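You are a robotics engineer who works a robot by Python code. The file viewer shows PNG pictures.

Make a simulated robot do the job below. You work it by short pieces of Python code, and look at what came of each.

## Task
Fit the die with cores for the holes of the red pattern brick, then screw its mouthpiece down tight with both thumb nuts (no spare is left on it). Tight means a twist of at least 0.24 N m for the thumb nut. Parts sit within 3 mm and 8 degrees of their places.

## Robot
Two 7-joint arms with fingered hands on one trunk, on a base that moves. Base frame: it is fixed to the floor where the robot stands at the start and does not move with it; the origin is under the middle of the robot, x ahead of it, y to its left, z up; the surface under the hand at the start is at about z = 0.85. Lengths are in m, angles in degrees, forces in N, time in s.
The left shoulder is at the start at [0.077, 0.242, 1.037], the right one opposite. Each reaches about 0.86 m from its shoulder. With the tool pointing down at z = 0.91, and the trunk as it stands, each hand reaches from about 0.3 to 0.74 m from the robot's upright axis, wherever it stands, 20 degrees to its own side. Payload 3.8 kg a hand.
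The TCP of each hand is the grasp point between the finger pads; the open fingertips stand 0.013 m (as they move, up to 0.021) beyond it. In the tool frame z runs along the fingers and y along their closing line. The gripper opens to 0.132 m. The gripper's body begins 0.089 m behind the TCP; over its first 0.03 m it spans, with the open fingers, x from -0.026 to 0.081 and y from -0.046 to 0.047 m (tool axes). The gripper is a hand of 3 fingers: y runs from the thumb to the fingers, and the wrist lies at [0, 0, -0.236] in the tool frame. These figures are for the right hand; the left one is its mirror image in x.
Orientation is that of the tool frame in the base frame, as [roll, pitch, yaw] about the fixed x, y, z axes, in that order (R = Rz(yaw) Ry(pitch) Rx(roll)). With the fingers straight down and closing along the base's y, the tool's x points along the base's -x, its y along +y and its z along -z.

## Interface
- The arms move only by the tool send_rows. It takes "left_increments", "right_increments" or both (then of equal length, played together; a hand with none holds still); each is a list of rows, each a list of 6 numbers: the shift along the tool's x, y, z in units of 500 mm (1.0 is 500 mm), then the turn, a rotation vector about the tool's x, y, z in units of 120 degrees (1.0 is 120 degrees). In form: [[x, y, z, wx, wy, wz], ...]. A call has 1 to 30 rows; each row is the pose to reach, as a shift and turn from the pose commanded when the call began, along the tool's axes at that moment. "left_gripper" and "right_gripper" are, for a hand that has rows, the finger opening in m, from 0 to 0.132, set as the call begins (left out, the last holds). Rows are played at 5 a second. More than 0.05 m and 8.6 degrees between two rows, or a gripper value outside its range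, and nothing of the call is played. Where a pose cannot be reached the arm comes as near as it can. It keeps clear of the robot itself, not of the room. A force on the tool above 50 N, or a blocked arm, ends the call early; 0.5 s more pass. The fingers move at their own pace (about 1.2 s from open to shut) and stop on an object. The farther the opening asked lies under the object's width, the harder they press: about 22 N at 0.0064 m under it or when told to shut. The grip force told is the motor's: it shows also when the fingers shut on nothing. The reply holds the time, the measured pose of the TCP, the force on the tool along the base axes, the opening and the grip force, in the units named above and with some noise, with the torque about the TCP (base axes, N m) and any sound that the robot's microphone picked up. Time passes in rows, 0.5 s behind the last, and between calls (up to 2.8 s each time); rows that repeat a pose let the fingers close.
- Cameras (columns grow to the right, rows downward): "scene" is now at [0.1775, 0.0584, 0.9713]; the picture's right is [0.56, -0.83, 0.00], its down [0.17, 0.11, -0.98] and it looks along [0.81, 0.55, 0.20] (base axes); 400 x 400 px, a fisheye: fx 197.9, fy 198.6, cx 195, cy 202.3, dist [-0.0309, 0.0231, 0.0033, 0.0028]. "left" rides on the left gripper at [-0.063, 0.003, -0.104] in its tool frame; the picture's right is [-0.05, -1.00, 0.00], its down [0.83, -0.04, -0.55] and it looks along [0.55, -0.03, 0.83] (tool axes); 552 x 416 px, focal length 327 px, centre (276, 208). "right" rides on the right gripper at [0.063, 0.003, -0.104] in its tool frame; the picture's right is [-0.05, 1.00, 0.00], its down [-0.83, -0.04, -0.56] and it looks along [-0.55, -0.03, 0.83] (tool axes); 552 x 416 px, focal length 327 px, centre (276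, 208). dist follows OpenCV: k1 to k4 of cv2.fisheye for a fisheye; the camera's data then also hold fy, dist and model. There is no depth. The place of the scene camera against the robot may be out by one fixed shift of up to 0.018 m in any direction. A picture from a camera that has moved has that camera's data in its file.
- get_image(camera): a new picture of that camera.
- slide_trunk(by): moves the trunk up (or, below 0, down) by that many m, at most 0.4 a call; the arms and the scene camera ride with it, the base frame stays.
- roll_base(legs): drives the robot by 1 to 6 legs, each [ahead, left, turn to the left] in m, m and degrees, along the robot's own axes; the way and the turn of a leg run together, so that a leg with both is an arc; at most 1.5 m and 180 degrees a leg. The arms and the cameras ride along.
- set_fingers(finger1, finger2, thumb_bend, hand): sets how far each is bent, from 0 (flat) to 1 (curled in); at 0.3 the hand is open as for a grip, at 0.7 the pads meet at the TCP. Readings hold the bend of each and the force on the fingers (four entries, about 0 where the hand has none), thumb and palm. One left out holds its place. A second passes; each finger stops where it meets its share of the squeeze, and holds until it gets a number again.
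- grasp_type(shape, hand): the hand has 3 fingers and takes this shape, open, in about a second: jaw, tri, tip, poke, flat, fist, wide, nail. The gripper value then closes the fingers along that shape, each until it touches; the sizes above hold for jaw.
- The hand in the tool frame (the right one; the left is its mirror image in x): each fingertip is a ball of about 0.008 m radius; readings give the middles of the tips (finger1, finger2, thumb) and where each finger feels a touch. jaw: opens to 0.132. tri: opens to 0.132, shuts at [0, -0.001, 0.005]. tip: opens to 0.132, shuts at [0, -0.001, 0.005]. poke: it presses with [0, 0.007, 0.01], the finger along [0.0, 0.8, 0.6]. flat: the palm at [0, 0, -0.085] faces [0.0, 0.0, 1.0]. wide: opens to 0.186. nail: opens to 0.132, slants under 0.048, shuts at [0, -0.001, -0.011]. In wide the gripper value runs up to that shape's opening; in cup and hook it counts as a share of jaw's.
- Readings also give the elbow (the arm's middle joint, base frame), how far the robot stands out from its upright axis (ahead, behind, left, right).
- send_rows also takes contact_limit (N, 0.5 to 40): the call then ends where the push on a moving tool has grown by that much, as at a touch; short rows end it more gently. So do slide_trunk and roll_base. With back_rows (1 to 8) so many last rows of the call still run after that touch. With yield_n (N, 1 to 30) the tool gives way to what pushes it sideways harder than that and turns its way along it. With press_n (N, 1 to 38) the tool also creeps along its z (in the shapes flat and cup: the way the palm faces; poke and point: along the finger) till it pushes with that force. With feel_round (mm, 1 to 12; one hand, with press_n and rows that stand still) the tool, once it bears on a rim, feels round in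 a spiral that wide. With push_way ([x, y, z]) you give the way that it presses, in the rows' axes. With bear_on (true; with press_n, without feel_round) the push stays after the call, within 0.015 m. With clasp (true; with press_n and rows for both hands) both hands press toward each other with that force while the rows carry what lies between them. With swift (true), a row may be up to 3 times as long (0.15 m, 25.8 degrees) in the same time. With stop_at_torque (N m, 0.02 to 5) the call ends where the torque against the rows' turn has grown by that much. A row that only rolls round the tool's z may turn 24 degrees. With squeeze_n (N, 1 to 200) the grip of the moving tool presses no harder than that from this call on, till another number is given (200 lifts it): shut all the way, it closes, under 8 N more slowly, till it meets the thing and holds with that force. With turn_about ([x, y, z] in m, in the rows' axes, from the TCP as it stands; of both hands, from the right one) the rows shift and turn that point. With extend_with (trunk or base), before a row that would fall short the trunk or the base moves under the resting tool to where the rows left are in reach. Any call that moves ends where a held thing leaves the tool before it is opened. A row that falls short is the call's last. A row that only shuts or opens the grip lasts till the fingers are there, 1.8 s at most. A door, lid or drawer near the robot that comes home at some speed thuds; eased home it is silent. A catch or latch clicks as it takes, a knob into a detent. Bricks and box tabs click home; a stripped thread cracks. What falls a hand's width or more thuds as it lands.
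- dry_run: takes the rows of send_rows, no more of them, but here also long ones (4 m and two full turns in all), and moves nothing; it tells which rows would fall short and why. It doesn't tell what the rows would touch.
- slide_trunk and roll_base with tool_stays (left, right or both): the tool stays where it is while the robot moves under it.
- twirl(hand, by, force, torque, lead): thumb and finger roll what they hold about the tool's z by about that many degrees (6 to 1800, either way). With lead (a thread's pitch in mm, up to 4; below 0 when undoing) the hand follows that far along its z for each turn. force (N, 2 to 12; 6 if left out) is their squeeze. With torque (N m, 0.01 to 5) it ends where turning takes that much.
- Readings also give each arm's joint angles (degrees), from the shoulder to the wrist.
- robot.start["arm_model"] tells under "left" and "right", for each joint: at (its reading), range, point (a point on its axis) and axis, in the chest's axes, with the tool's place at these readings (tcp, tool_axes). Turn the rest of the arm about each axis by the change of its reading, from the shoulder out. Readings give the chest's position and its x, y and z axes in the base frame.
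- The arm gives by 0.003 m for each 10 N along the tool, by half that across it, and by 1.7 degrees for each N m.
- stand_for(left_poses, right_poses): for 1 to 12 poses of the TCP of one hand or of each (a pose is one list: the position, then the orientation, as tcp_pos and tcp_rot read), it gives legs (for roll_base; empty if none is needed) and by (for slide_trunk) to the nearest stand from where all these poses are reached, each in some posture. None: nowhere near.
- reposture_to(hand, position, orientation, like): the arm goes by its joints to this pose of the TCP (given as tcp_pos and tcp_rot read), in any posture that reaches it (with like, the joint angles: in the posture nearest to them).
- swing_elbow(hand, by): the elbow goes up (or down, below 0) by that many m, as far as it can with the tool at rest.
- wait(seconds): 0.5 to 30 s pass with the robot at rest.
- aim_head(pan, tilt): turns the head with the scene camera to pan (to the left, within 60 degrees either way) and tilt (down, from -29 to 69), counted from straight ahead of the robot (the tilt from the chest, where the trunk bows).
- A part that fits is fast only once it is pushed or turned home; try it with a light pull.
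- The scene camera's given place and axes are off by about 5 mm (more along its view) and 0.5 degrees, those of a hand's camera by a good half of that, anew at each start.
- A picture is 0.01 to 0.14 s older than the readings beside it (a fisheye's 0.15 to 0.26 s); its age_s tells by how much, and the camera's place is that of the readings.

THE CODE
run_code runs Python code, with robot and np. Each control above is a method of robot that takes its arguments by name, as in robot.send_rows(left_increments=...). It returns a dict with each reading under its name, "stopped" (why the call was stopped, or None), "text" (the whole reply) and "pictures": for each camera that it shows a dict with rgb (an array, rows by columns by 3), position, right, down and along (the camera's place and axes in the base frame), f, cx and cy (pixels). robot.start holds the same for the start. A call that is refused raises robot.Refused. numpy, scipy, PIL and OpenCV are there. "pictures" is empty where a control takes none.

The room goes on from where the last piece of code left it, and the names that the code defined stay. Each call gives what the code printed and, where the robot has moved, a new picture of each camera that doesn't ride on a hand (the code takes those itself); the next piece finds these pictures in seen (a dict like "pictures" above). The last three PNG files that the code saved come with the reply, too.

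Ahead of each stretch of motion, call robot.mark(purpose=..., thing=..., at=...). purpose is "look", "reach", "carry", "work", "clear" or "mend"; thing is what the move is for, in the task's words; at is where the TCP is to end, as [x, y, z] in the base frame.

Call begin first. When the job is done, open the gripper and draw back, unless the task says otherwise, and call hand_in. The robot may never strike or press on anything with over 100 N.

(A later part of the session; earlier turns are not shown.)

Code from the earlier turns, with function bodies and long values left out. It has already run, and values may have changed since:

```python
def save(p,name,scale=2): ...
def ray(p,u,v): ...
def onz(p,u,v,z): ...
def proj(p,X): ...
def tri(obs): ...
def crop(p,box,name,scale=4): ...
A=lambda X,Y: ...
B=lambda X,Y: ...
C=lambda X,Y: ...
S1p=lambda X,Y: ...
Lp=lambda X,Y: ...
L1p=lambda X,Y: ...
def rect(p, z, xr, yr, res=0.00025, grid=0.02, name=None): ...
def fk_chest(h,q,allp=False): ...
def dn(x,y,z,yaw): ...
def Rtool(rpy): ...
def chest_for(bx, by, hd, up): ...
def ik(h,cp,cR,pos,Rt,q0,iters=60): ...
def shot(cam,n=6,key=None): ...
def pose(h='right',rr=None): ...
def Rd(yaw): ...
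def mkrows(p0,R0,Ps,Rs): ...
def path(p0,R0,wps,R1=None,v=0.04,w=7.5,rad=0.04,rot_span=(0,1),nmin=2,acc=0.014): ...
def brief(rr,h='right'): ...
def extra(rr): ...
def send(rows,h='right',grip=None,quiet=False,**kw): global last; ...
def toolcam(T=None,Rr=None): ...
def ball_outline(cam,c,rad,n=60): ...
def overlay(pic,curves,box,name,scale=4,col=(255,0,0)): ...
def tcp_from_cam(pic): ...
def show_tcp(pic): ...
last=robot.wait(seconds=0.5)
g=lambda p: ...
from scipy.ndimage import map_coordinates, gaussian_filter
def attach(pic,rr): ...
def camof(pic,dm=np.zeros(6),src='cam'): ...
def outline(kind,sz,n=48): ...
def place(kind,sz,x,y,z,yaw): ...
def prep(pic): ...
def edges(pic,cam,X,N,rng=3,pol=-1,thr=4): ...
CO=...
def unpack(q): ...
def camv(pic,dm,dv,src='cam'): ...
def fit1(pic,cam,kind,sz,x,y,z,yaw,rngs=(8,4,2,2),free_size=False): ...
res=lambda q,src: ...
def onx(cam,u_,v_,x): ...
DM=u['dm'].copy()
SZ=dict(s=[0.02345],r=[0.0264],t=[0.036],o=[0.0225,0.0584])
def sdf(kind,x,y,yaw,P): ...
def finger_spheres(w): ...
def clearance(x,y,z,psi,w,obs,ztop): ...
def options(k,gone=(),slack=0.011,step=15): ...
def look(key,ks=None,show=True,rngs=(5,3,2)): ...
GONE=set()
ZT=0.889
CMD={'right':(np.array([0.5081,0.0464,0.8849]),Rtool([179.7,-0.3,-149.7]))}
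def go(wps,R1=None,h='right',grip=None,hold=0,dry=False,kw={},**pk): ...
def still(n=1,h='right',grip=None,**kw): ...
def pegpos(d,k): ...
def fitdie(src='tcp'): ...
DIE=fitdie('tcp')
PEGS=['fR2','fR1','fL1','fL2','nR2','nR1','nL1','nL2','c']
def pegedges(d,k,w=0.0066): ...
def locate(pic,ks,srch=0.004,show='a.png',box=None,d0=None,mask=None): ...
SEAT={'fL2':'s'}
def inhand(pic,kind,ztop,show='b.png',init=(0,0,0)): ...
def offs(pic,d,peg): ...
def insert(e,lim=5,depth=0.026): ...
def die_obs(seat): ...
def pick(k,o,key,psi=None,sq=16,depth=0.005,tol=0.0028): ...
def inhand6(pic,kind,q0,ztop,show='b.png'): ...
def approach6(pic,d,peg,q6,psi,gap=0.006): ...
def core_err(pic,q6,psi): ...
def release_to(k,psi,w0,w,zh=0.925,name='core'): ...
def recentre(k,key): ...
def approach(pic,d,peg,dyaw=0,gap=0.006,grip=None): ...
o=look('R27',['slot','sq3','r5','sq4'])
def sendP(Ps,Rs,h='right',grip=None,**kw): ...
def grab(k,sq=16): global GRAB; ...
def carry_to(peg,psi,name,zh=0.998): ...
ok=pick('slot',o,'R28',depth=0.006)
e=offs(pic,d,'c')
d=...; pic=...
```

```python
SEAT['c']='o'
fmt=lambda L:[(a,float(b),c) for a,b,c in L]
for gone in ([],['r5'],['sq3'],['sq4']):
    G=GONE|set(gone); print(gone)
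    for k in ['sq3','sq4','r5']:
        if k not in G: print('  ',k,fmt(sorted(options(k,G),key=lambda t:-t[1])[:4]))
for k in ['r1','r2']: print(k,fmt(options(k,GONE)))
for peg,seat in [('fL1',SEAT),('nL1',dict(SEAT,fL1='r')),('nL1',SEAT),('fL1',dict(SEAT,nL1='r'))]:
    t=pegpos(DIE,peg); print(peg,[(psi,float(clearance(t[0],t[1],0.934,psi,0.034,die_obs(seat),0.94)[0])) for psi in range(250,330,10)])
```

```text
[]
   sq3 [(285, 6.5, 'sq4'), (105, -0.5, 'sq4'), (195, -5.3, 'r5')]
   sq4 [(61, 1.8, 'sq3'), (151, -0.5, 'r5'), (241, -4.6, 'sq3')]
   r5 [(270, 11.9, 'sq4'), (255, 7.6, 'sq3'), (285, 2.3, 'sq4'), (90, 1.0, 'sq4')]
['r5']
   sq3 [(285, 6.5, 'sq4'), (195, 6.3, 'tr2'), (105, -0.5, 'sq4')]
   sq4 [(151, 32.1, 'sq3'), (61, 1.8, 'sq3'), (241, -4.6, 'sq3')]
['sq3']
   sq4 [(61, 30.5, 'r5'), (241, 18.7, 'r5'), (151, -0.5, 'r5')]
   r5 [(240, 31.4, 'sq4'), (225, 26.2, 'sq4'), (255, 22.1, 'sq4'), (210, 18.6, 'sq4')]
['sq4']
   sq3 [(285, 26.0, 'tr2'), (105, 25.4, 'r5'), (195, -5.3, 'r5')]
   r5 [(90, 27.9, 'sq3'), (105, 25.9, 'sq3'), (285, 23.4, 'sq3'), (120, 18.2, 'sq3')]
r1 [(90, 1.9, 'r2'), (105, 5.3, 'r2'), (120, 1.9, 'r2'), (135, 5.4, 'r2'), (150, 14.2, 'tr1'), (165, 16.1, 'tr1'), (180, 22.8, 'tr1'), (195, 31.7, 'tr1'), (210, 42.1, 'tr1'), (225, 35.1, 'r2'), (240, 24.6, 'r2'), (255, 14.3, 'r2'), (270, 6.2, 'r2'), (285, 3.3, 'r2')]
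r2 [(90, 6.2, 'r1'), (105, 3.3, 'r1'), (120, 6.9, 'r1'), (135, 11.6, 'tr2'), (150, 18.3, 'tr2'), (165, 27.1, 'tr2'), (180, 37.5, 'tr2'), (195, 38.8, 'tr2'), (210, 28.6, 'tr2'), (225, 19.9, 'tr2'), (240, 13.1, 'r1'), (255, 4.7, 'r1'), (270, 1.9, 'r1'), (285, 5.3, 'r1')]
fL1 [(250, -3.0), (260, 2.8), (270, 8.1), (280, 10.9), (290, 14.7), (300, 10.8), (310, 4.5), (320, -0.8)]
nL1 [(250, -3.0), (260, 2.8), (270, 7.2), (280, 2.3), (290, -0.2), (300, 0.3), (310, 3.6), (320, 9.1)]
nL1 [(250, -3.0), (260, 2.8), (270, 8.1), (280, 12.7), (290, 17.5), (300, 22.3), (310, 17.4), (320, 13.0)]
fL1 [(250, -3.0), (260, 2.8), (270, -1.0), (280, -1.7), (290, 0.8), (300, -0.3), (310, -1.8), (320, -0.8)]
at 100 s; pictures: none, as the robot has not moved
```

```python
def release_to(k,psi,w0,w,zh=0.925,name='core'):
    kind,x,y,yaw=CO[k]; p0,R0=CMD['right']
    robot.mark(purpose="clear",thing="seated core",at=[float(p0[0]),float(p0[1]),0.985])
    still(1,grip=w0,quiet=True)
    robot.mark(purpose="reach",thing=name,at=[float(x),float(y),0.885])
    wp=[[p0[0],p0[1],1.005],[x,y,0.995],[x,y,zh]]
    return go(wp,Rd(psi),rad=0.05,rot_span=(0.1,0.85),grip=None if abs(w-w0)<1e-6 else w)
release_to('r1',212,0.034,0.042,name='round core')
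o=look('R32',['r1','r2']); print('err',pose()[0]-CMD['right'][0])
ok='r1' in o and o['r1'][2][2].sum()>35 and pick('r1',o,'R33',tol=0.0032); print(ok)
if ok:
    carry_to('fL1',290,'round core'); print(last['right_fingertips'],last.get('right_touch'))
    pic=attach(shot('right',3,'R34'),last)
    d=locate(pic,['nL1'],show='c.png'); foot,q=inhand(pic,'r',GRAB['p'][2]-ZT); print('foot-peg',offs(pic,d,'fL1')*1000)
```

```text
tcp_pos [0.5574, 0.1056, 0.9231] | tcp_rot [-179.8, -0.3, -148.2] | wrist_force [0.9, 0.9, -0.2] | ft_torque [-0.01, -0.02, -0.01] | width 0.0426 | grasp_force 0.1 | finger forces [0.0, 0.1, 0.0, 0.0, 0.1, 0.1] | joint angles [58.8, 109.7, -68.3, 116.0, 99.9, -66.3, -47.8] | t=104.8 stopped=None
right joints allow a turn about the tool's z of: [220.0, -120.0]
r1 [ 0.5557  0.1058 -0.    ] d mm [-0.1 -0.9] rms 0.38 n 46
r2 [0.6208 0.1223 0.    ] d mm [ 0.  -0.9] rms 0.46 n 44
err [ 0.0017 -0.0011 -0.0019]
tcp_pos [0.5552, 0.1075, 0.8846] | tcp_rot [-179.7, -0.3, -148.2] | wrist_force [0.2, 0.7, 0.1] | ft_torque [0.01, -0.03, 0.05] | width 0.0426 | grasp_force 0.0 | finger forces [0.1, 0.1, 0.0, 0.0, 0.0, 0.0] | joint angles [55.4, 106.5, -70.3, 115.5, 95.7, -61.6, -45.8] | t=106.9 stopped=None
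right joints allow a turn about the tool's z of: [210.0, -120.0]
r1 [0.5558 0.108  0.    ] d mm [0.1 2.2] rms 0.38 n 45
rel [-0.7642  0.1277 -4.4048]
tcp_pos [0.5552, 0.1076, 0.8844] | tcp_rot [-179.8, -0.3, -148.3] | wrist_force [0.3, -0.7, 0.1] | ft_torque [-0.06, -0.02, -0.04] | width 0.0233 | grasp_force 12.4 | finger forces [2.3, 4.4, 0.0, 0.0, 6.9, 0.0] | joint angles [55.4, 106.5, -70.4, 115.4, 95.7, -61.6, -45.7] | t=108.0 stopped=None
right joints allow a turn about the tool's z of: [210.0, -120.0]
[[0.0117, 0.0167, 0.0036], [-0.0118, 0.0187, 0.0052], [-0.0001, -0.018, 0.003]] [[0.0072, 0.0122, 0.0035], [-0.0083, 0.0135, 0.0047], [-0.0013, -0.0112, 0.0035]]
True
tcp_pos [0.277, 0.496, 0.9968] | tcp_rot [179.8, 0.4, -70.2] | wrist_force [-0.3, 0.4, 0.2] | ft_torque [0.03, -0.01, 0.05] | width 0.0205 | grasp_force 16.5 | finger forces [5.4, 8.2, 0.1, 0.0, 13.3, 0.0] | joint angles [95.7, 34.8, -67.9, 88.8, 91.8, -94.6, -73.6] | t=112.1 stopped=None
right joints allow a turn about the tool's z of: [240.0, -90.0]
[[0.0123, 0.0161, 0.0041], [-0.0121, 0.0185, 0.0047], [-0.0007, -0.0169, 0.0036]] [[0.0079, 0.0111, 0.0048], [-0.0078, 0.0136, 0.0046], [-0.0001, -0.011, 0.0036]]
die [ 0.2661  0.4396 23.4493  0.925 ] w 0.0071 rms 0.38 n 24/24
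top [-0.7972  1.0218] foot [-0.7521  0.054 ] yaw -0.0 rms 0.60 n 42 16
foot-peg [ 1.0609  0.8435 41.406 ]
at 112 s; pictures: scene, a.png, c.png, b.png
```

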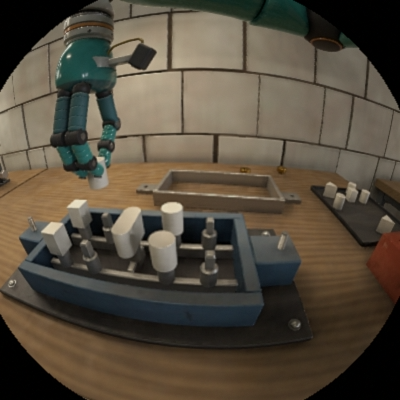

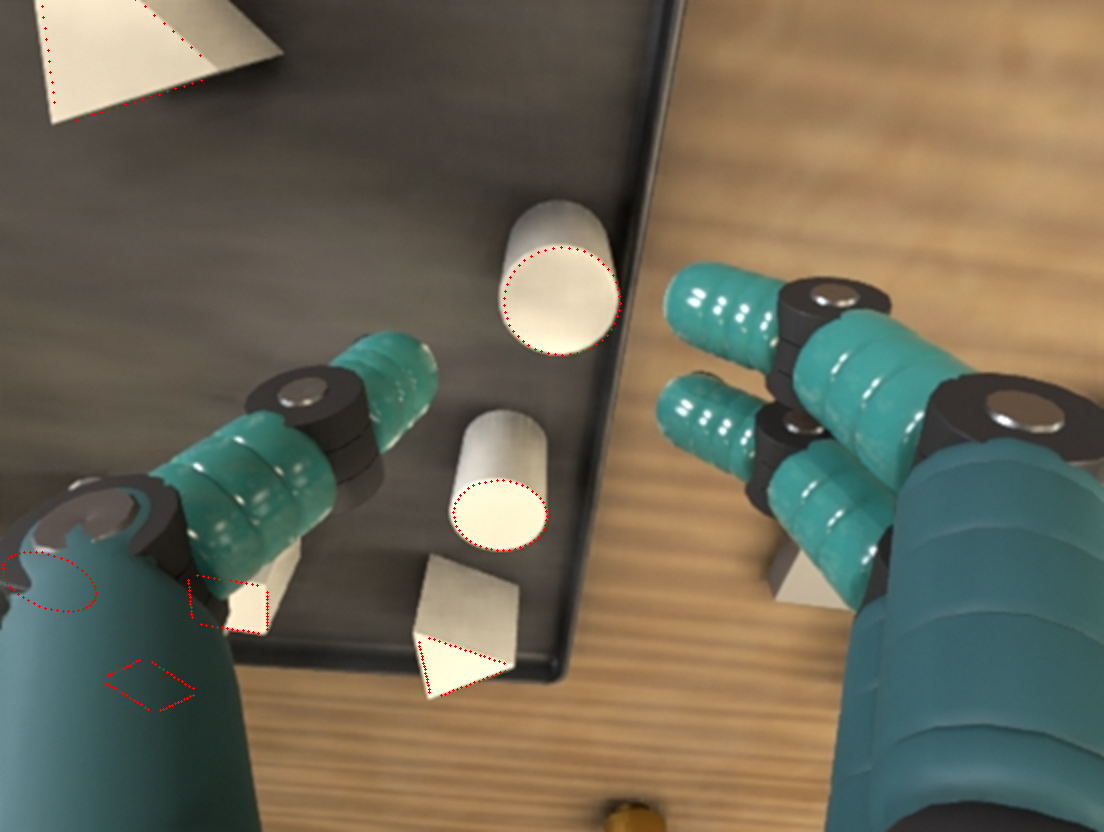

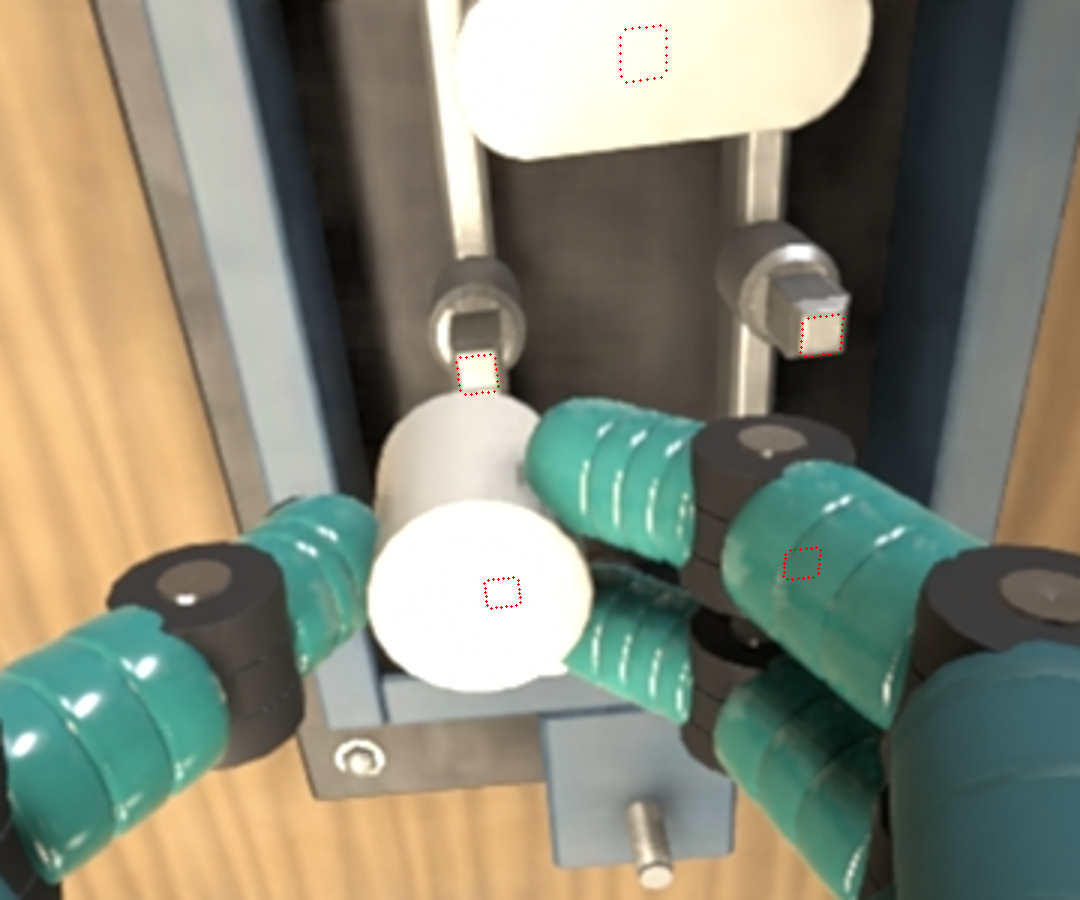

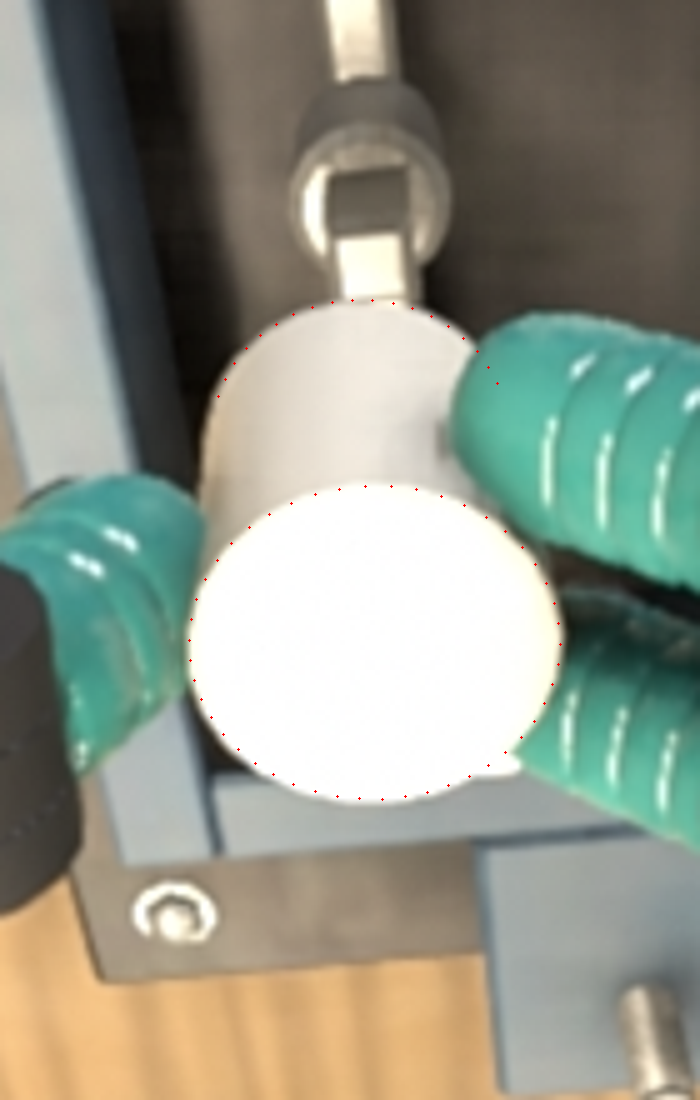

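```python
approach(pic,d,'fL1')
pic=attach(shot('right',2,'R35'),last); d=locate(pic,['nL1']); foot,q=inhand(pic,'r',GRAB['p'][2]-ZT,show=None); e=offs(pic,d,'fL1'); print('foot-peg',e*1000)
if np.hypot(*e[:2])<0.004:
    robot.mark(purpose="work",thing="round core (onto its peg)",at=[float(x) for x in pegpos(DIE,'fL1')+[0,0,0.01]])
    insert(e); print('rise',pose()[0][2]-GRAB['p'][2])
    pic=attach(shot('right',2,'R36'),last); save(pic,'c.png')
```

```text
tcp_pos [0.2749, 0.4951, 0.9606] | tcp_rot [179.8, 0.4, -70.2] | wrist_force [0.6, -0.3, -1.3] | ft_torque [0.0, -0.04, -0.03] | width 0.0205 | grasp_force 16.0 | finger forces [5.4, 8.3, 0.1, 0.0, 13.2, 0.0] | joint angles [92.4, 34.0, -69.6, 89.5, 88.7, -91.9, -73.3] | t=113.3 stopped=None
right joints allow a turn about the tool's z of: [240.0, -90.0]
die [ 0.2642  0.4396 23.4495  0.925 ] w 0.0070 rms 0.50 n 24/24
top [-0.8829  1.0163] foot [-2.4864 -1.1376] yaw 0.0 rms 0.50 n 43 11
foot-peg [1.3102 1.8762 5.2109]
tcp_pos [0.2748, 0.4936, 0.9352] | tcp_rot [-179.9, 0.6, -70.3] | wrist_force [1.4, 3.3, 0.7] | ft_torque [0.03, -0.05, -0.02] | width 0.0204 | grasp_force 16.0 | finger forces [4.7, 8.9, 0.0, 0.1, 14.9, 0.1] | joint angles [90.8, 33.9, -71.8, 90.3, 86.9, -89.0, -72.7] | t=115.8 stopped=stopped in row 9 (right hand): the force on the tool changed by as much as was asked; the commanded pose now lies on the row's line, as far along as the tool got
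right joints allow a turn about the tool's z of: [240.0, -90.0] stopped in row 9 (right hand): the force on the tool changed by as much as was asked; the commanded pose now lies on the row's line, as far along as the tool got
rise 0.05080000000000007
at 116 s; pictures: scene, a.png, c.png
```

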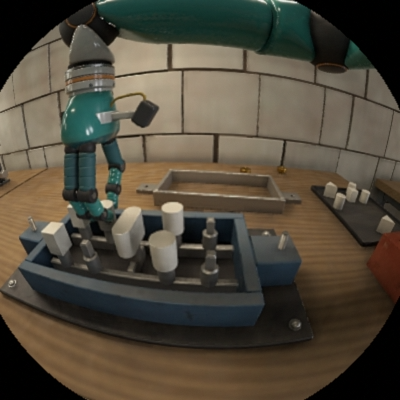

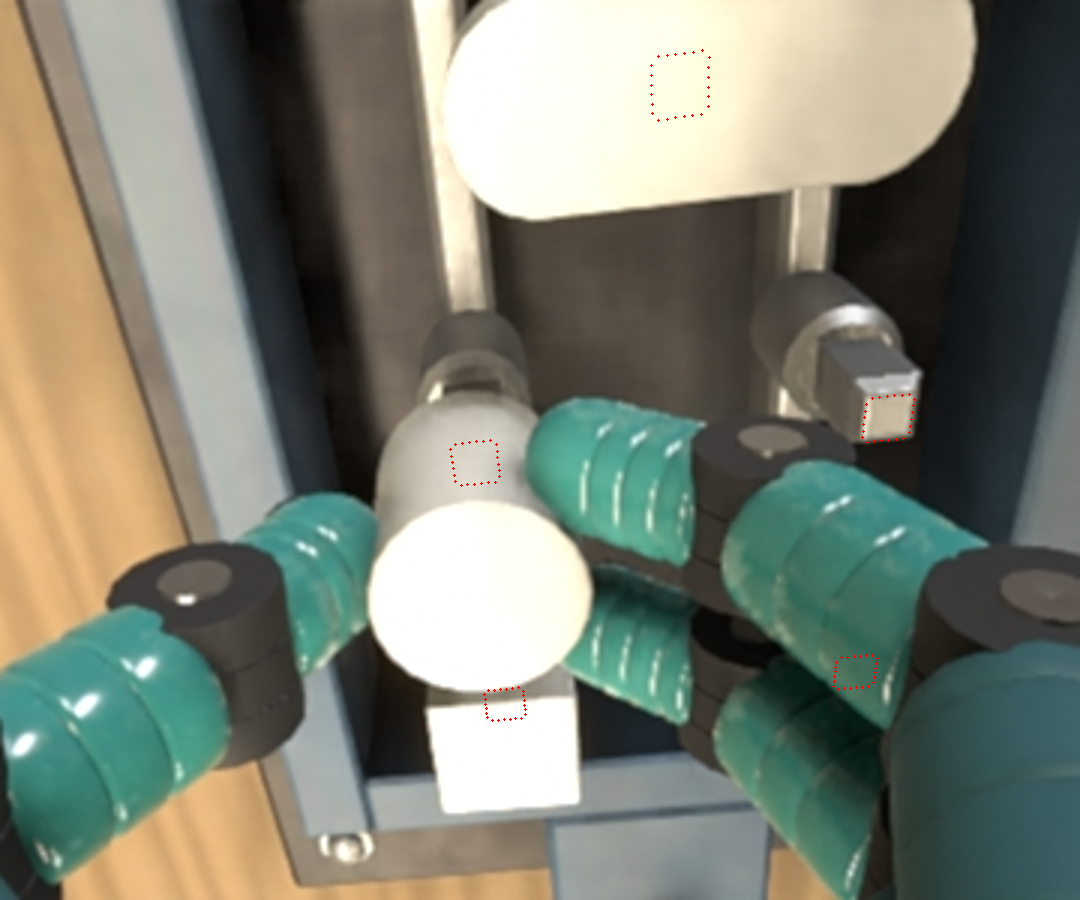

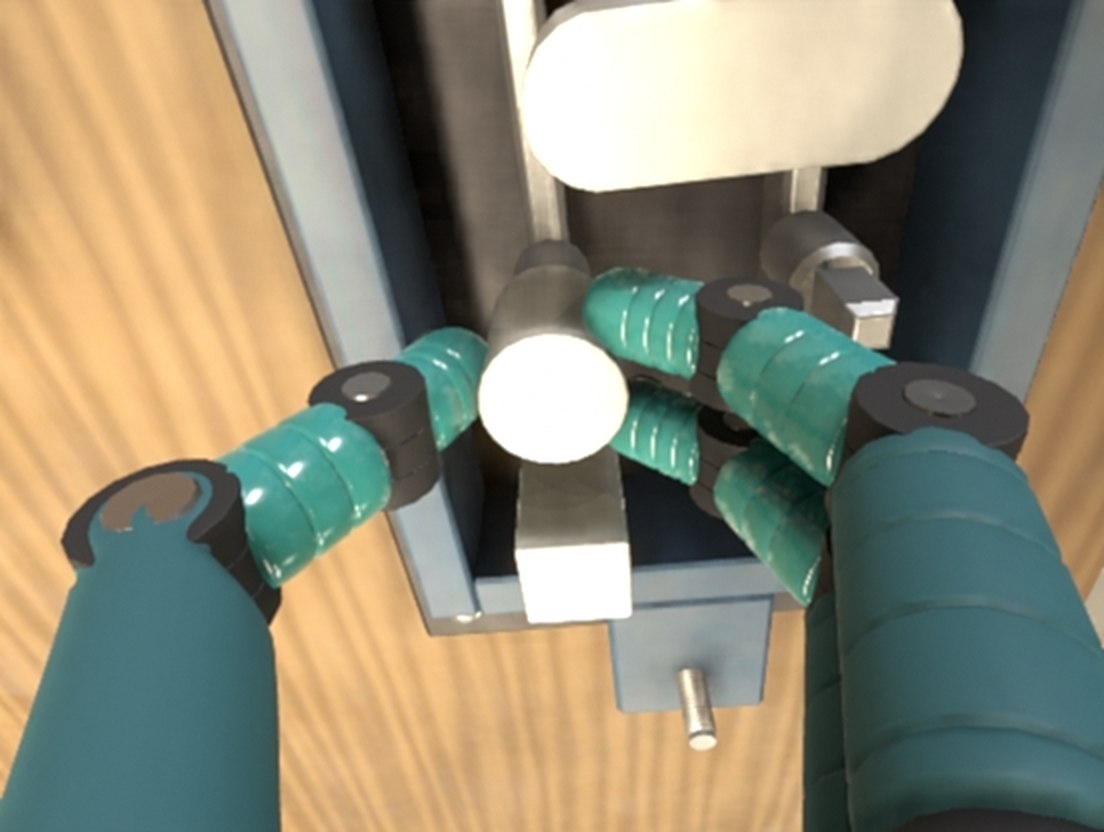

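```python
SEAT['fL1']='r'
release_to('r2',195,0.035,0.042,name='round core')
o=look('R37',['r2']); print('err',pose()[0]-CMD['right'][0])
ok='r2' in o and o['r2'][2][2].sum()>35 and pick('r2',o,'R38',tol=0.0032); print(ok)
if ok:
    carry_to('nL1',270,'round core',zh=1.0); print(last['right_fingertips'],last.get('right_touch'))
    pic=attach(shot('right',3,'R39'),last)
    d=locate(pic,['nL1'],show='c.png'); foot,q=inhand(pic,'r',GRAB['p'][2]-ZT); print('foot-peg',offs(pic,d,'nL1')*1000)
```

```text
tcp_pos [0.6215, 0.1221, 0.9225] | tcp_rot [-179.9, -0.4, -165.1] | wrist_force [-0.2, 0.0, 1.4] | ft_torque [-0.01, -0.02, 0.0] | width 0.0424 | grasp_force 0.0 | finger forces [0.0, 0.0, 0.0, 0.0, 0.0, 0.1] | joint angles [59.8, 101.7, -66.6, 99.5, 101.2, -71.6, -39.8] | t=122.5 stopped=None
right joints allow a turn about the tool's z of: [210.0, -130.0]
r2 [0.6199 0.1229 0.    ] d mm [-0.9 -0.3] rms 0.33 n 45
err [ 0.0007 -0.0011 -0.0025]
tcp_pos [0.6204, 0.124, 0.8847] | tcp_rot [180.0, 0.3, -165.2] | wrist_force [0.7, 0.6, -0.3] | ft_torque [-0.03, 0.01, 0.0] | width 0.0424 | grasp_force 0.1 | finger forces [0.0, 0.1, 0.1, 0.0, 0.0, 0.1] | joint angles [60.5, 99.8, -72.5, 99.6, 99.0, -65.7, -38.6] | t=124.5 stopped=None
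right joints allow a turn about the tool's z of: [210.0, -130.0]
r2 [ 0.6205  0.1242 -0.    ] d mm [0.7 1.3] rms 0.47 n 45
rel [-0.2228  0.1898 -4.2989]
tcp_pos [0.6202, 0.1241, 0.8848] | tcp_rot [180.0, 0.3, -165.2] | wrist_force [-0.3, -0.1, 0.7] | ft_torque [-0.04, -0.04, 0.02] | width 0.0211 | grasp_force 11.2 | finger forces [4.5, 5.8, 0.1, 0.0, 10.1, 0.0] | joint angles [60.5, 99.8, -72.5, 99.6, 99.0, -65.7, -38.6] | t=125.6 stopped=None
right joints allow a turn about the tool's z of: [210.0, -130.0]
[[0.0117, 0.0173, 0.0041], [-0.0119, 0.0191, 0.0049], [-0.0005, -0.0176, 0.0028]] [[0.0077, 0.0128, 0.0041], [-0.0081, 0.014, 0.0049], [0.0001, -0.0114, 0.0039]]
True
tcp_pos [0.2192, 0.4712, 0.9999] | tcp_rot [179.7, 0.0, -90.3] | wrist_force [0.2, 0.4, -0.3] | ft_torque [-0.03, -0.07, -0.01] | width 0.0189 | grasp_force 8.4 | finger forces [3.9, 5.2, 0.0, 0.0, 7.8, 0.0] | joint angles [97.0, 32.6, -68.3, 97.3, 93.3, -94.2, -42.5] | t=129.9 stopped=None
right joints allow a turn about the tool's z of: [210.0, -130.0]
[[0.0119, 0.0163, 0.0051], [-0.0126, 0.0176, 0.0051], [-0.0002, -0.0182, 0.0039]] [[0.0069, 0.0123, 0.0048], [-0.0087, 0.0134, 0.0058], [0.0003, -0.0112, 0.0044]]
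die [ 0.2653  0.4386 23.4498  0.925 ] w 0.0070 rms 0.14 n 24/24
top [-0.5125  0.7634] foot [-1.0865  0.1521] yaw 0.0 rms 0.46 n 43 13
foot-peg [ 1.3743  2.0744 44.0993]
at 130 s; pictures: scene, a.png, c.png, b.png
```

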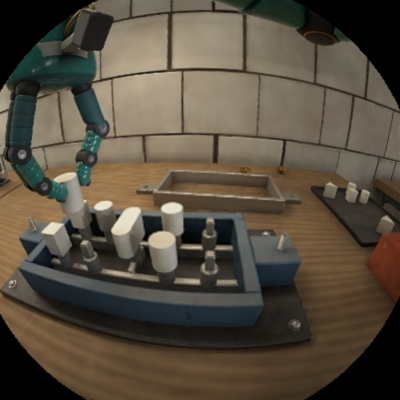

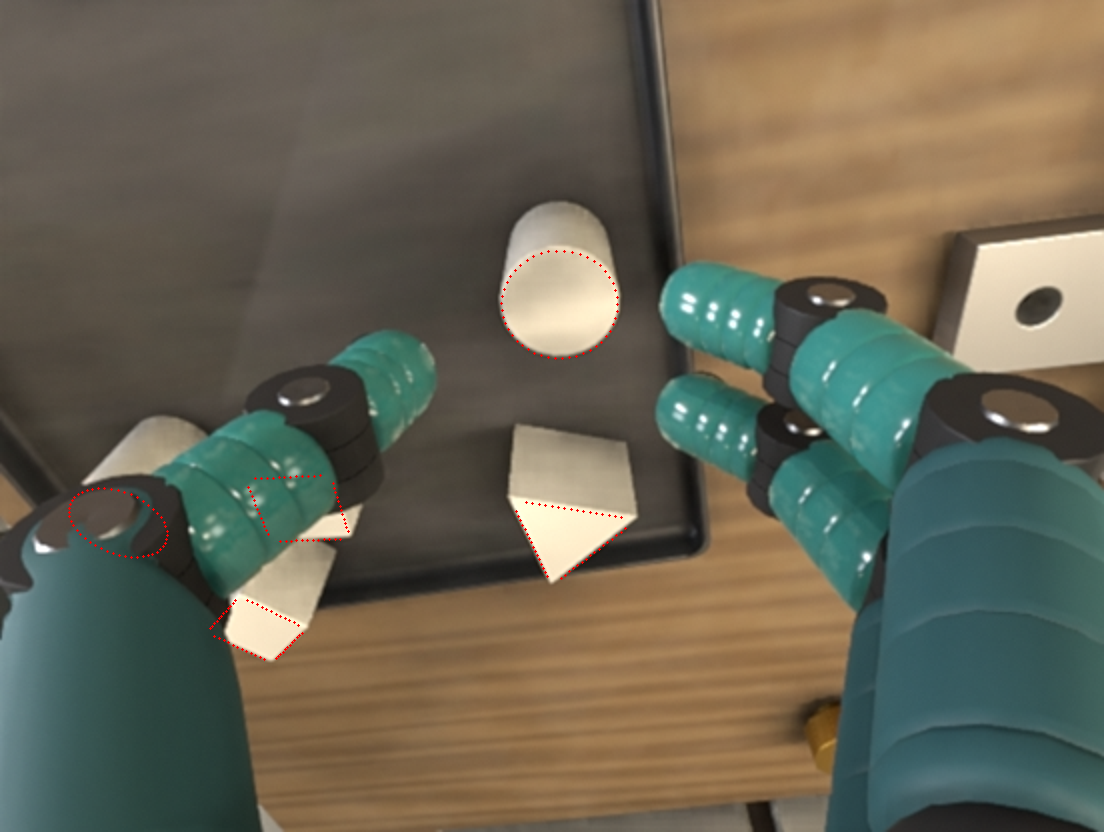

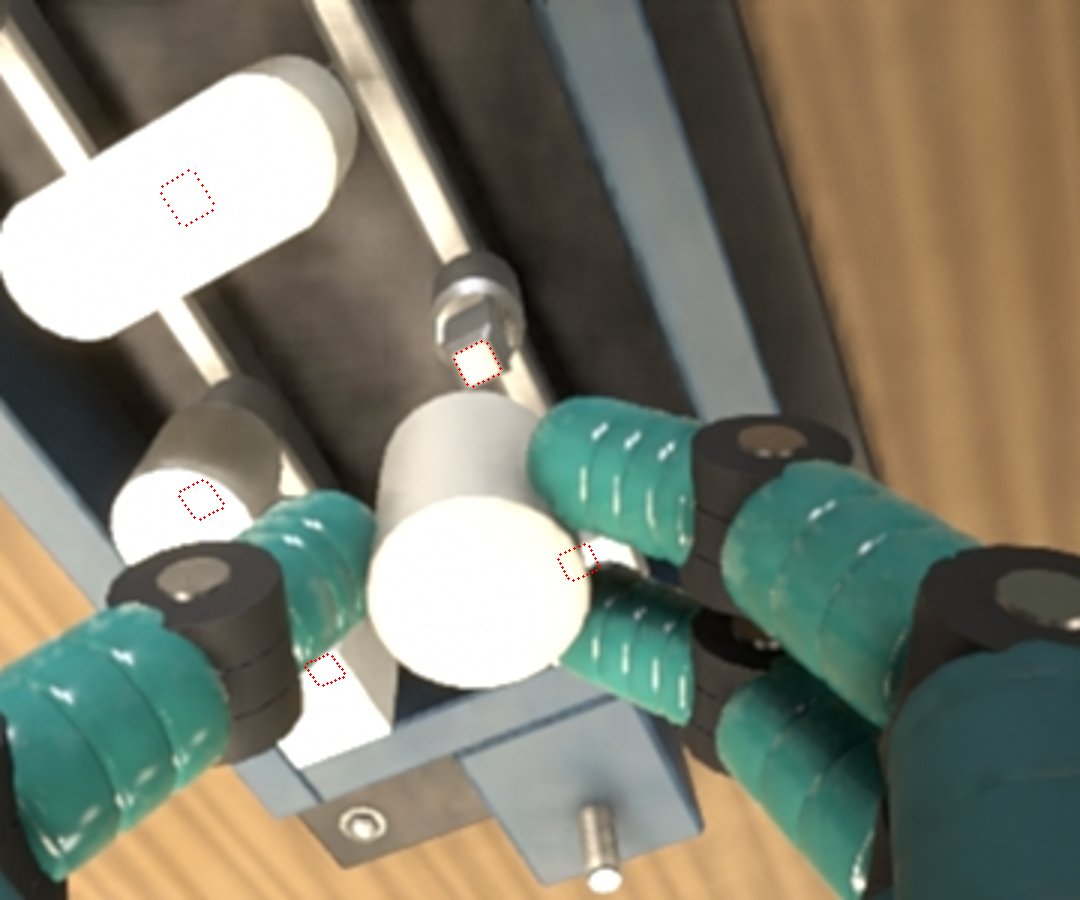

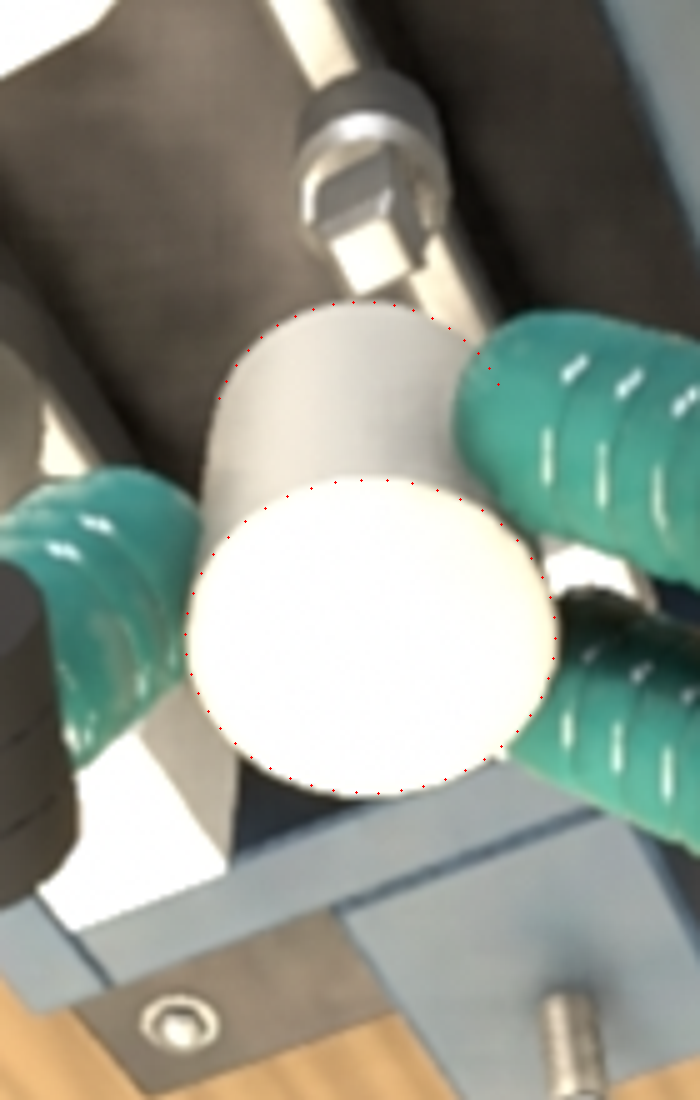

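```python
def reffit(pic,d,k,z=0.94):
    cam=camof(pic,DM,'tcp'); t=pegpos(d,k)
    if k[:2]=='st': kind,sz,z='r',np.array([0.0064]),t[2]
    else: kind=SEAT[k]; sz=np.array(SZ[kind])+0.0005
    prep(pic); best=(-1e9,)
    X,N=place(kind,sz,t[0],t[1],z,d[2] if kind!='r' else 0)
    for dx in np.arange(-0.004,0.0041,0.0004):
        for dy in np.arange(-0.004,0.0041,0.0004):
            a=proj(cam,X-N*0.0006+[dx,dy,0])-0.5; b=proj(cam,X+N*0.0006+[dx,dy,0])-0.5
            v=map_coordinates(pic['g'],[a[:,1],a[:,0]],order=1,mode='nearest')-map_coordinates(pic['g'],[b[:,1],b[:,0]],order=1,mode='nearest')
            s=np.sum(np.sign(v)*np.sqrt(np.abs(v)))
            if s>best[0]: best=(s,dx,dy)
    o=fit1(pic,cam,kind,sz,t[0]+best[1],t[1]+best[2],z,d[2] if kind!='r' else 0,rngs=(3,2,1.5))
    print(' ref',k,(o[0][:2]-t[:2])*1000,'yaw %.1f rms %.2f n %d'%(o[0][2],o[1],o[2][2].sum()))
    return o[0][:2]-t[:2],o[2][0][o[2][2]]
def track(pic,d,ref0,show='a.png'):
    out=[reffit(pic,d,k) for k in ref0]; sh=np.mean([o[0]-ref0[k] for o,k in zip(out,ref0)],0)
    d2=d.copy(); d2[:2]+=sh; cam=camof(pic,DM,'tcp')
    if show: overlay(pic,[o[1] for o in out]+[proj(cam,pegedges(d2,k)[0]) for k in PEGS],(0,0,552,416),show,2)
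    return d2
ref0={k:reffit(pic,d,k)[0] for k in ['c']}
approach(pic,d,'nL1')
pic=attach(shot('right',2,'R40'),last); d2=track(pic,d,ref0); e=offs(pic,d2,'nL1'); print('foot-peg',e*1000)
if np.hypot(*e[:2])<0.004:
    robot.mark(purpose="work",thing="round core (onto its peg)",at=[float(x) for x in pegpos(DIE,'nL1')+[0,0,0.01]])
    insert(e,lim=4.5); print('rise',pose()[0][2]-GRAB['p'][2])
    pic=attach(shot('right',2,'R41'),last); save(pic,'c.png')
```

```text
ref c [ 0.2441 -0.1627] yaw 23.0 rms 0.25 n 46
tcp_pos [0.2196, 0.4699, 0.9608] | tcp_rot [179.7, 0.0, -90.2] | wrist_force [0.1, -0.7, -0.1] | ft_torque [0.01, -0.03, -0.02] | width 0.0189 | grasp_force 8.1 | finger forces [3.6, 5.1, 0.0, 0.1, 7.2, 0.0] | joint angles [93.6, 31.8, -70.6, 98.0, 89.6, -91.5, -42.3] | t=131.1 stopped=None
right joints allow a turn about the tool's z of: [210.0, -130.0]
 ref c [ 0.8469 -0.4872] yaw 23.1 rms 0.19 n 46
foot-peg [1.0728 1.1448 5.0018]
tcp_pos [0.2169, 0.4667, 0.9556] | tcp_rot [179.7, 0.0, -90.3] | wrist_force [-0.5, -0.1, 0.1] | ft_torque [0.01, 0.02, 0.0] | width 0.0196 | grasp_force 11.7 | finger forces [5.0, 6.5, 0.0, 0.0, 10.0, 0.0] | joint angles [92.9, 31.9, -70.9, 99.0, 88.9, -91.1, -41.5] | t=132.6 stopped=stopped in row 5 (right hand): the force on the tool changed by as much as was asked; the commanded pose now lies on the row's line, as far along as the tool got
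right joints allow a turn about the tool's z of: [210.0, -130.0] stopped in row 5 (right hand): the force on the tool changed by as much as was asked; the commanded pose now lies on the row's line, as far along as the tool got
rise 0.07079999999999997
at 133 s; pictures: scene, a.png, c.png
```

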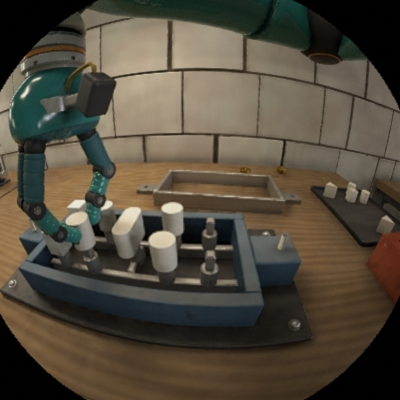

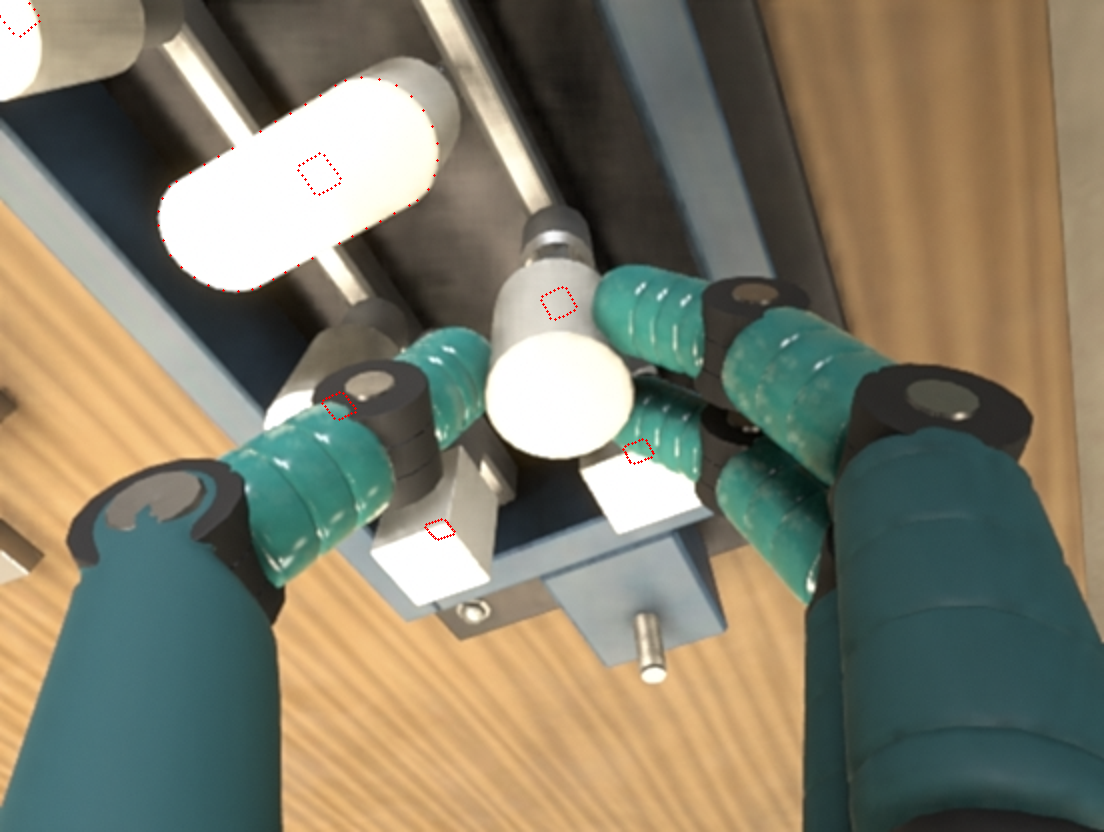

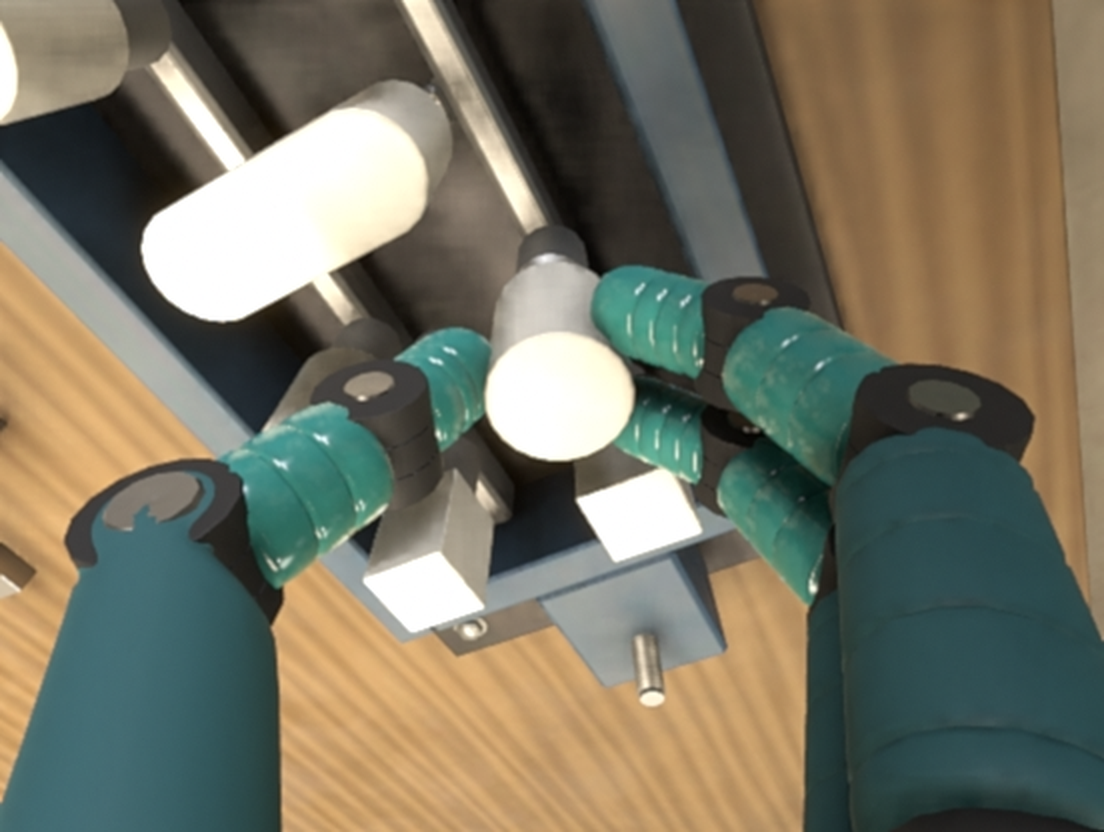

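```python
d2=track(pic,d,ref0,show=None); f0=foot.copy(); f1,q=inhand(pic,'r',GRAB['p'][2]-ZT); e=offs(pic,d2,'nL1'); print('foot-peg',e*1000,CMD['right'][0],pic['tp'])
robot.mark(purpose="mend",thing="round core (onto its peg)",at=[float(x) for x in pegpos(DIE,'nL1')+[0,0,0.01]])
p0,R0=CMD['right']; t1=p0-np.r_[e[:2],0]*0.8
Ps=[t1+[0,0,0.001],t1+[0,0,0.0005]]+[t1-[0,0,z] for z in np.arange(0.002,0.0265,0.004)]
sendP(Ps,[R0]*len(Ps),contact_limit=4.5); print('rise',pose()[0][2]-GRAB['p'][2])
pic=attach(shot('right',2,'R42'),last); d2=track(pic,d,ref0); print(offs(pic,d2,'nL1')*1000)
```

```text
ref c [0.1783 0.2783] yaw 23.1 rms 0.35 n 47
top [-0.7948  0.955 ] foot [-1.1563  0.3754] yaw 0.0 rms 0.63 n 46 14
foot-peg [-0.907  -2.8453 -0.1996] [0.2162 0.4676 0.9556] [0.2169 0.4667 0.9556]
tcp_pos [0.2179, 0.4682, 0.9349] | tcp_rot [179.7, 0.0, -90.2] | wrist_force [0.7, 0.5, 0.3] | ft_torque [-0.03, 0.02, 0.03] | width 0.0204 | grasp_force 13.7 | finger forces [5.7, 7.5, 0.0, 0.0, 12.1, 0.0] | joint angles [91.2, 31.0, -72.1, 98.0, 86.8, -89.7, -42.1] | t=135.1 stopped=stopped in row 9 (right hand): the force on the tool changed by as much as was asked; the commanded pose now lies on the row's line, as far along as the tool got
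right joints allow a turn about the tool's z of: [220.0, -130.0] stopped in row 9 (right hand): the force on the tool changed by as much as was asked; the commanded pose now lies on the row's line, as far along as the tool got
rise 0.05009999999999992
 ref c [ 0.2882 -1.3755] yaw 23.0 rms 0.38 n 45
[  0.0137   0.337  -20.8988]
at 135 s; pictures: scene, b.png, a.png
```

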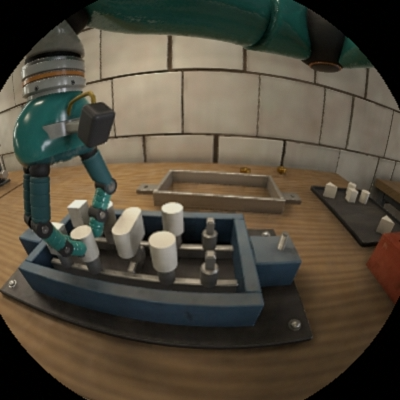

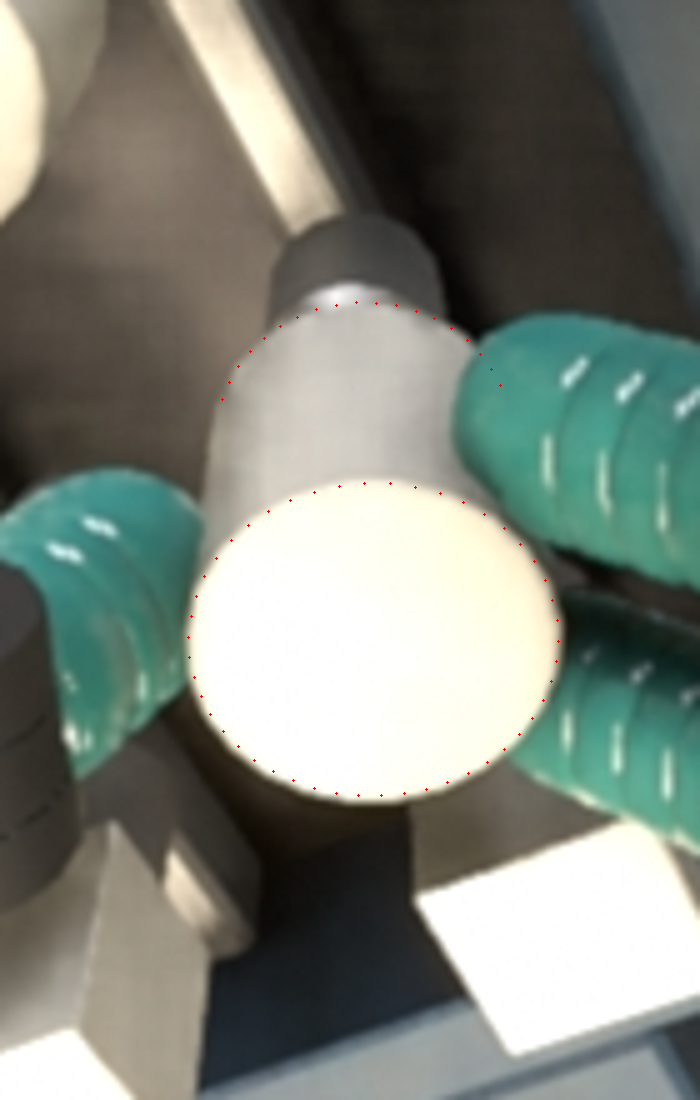

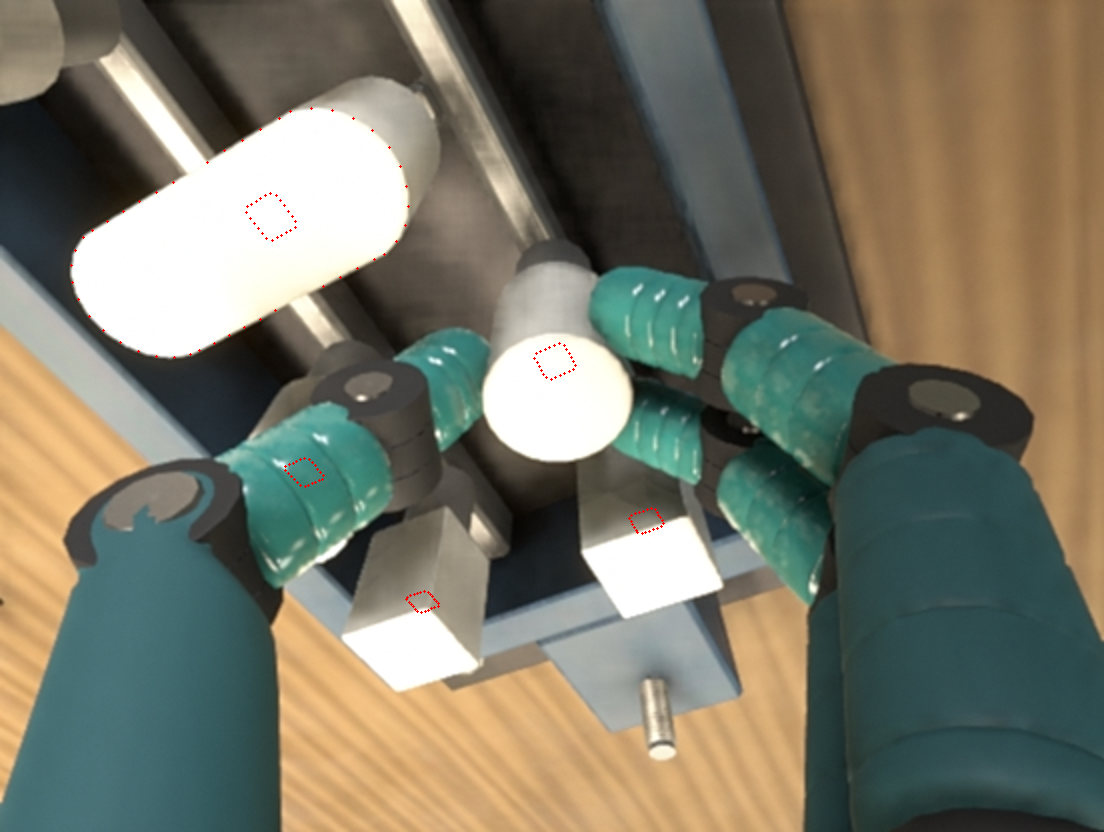

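```python
SEAT['nL1']='r'
CO['sq3'][1:]=[0.6966,0.0652,15.3]; CO['sq4'][1:]=[0.7532,0.0508,60.5]
p0,R0=CMD['right']; x,y=CO['sq3'][1:3]
go([[p0[0],p0[1],1.005],[x,y,0.995],[x,y,0.885]],Rd(285.3),rad=0.05,rot_span=(0.1,0.85),dry=True)
release_to('sq3',285.3,0.034,0.034,name='square core')
o=look('R43',['sq3','sq4','r5','tr2']); print('err',pose()[0]-CMD['right'][0])
```

```text
22 every row is in reach
right fingertips at the last pose, as now bent (base frame): [[0.684, 0.048, 0.881], [0.676, 0.071, 0.88], [0.714, 0.069, 0.881]]
tcp_pos [0.6987, 0.0621, 0.9234] | tcp_rot [179.7, 0.0, -74.6] | wrist_force [0.7, -0.1, -0.6] | ft_torque [0.01, 0.03, 0.0] | width 0.0335 | grasp_force 0.0 | finger forces [0.0, 0.1, 0.0, 0.0, 0.1, 0.0] | joint angles [53.3, 100.5, -62.7, 80.4, 106.1, -73.4, -149.6] | t=141.0 stopped=None
right joints allow a turn about the tool's z of: [320.0, -20.0]
sq3 [ 0.6978  0.0653 15.5232] d mm [1.2 0.1] rms 0.38 n 48
sq4 [ 0.7542  0.0514 60.5671] d mm [1.  0.6] rms 0.35 n 48
r5 [0.7142 0.0149 0.    ] d mm [1.9 0.9] rms 0.15 n 35
tr2 [  0.6917   0.1406 180.5502] d mm [1.3 0.5] rms 0.46 n 48
err [ 0.0021 -0.0031 -0.0016]
at 141 s; pictures: scene, a.png
```

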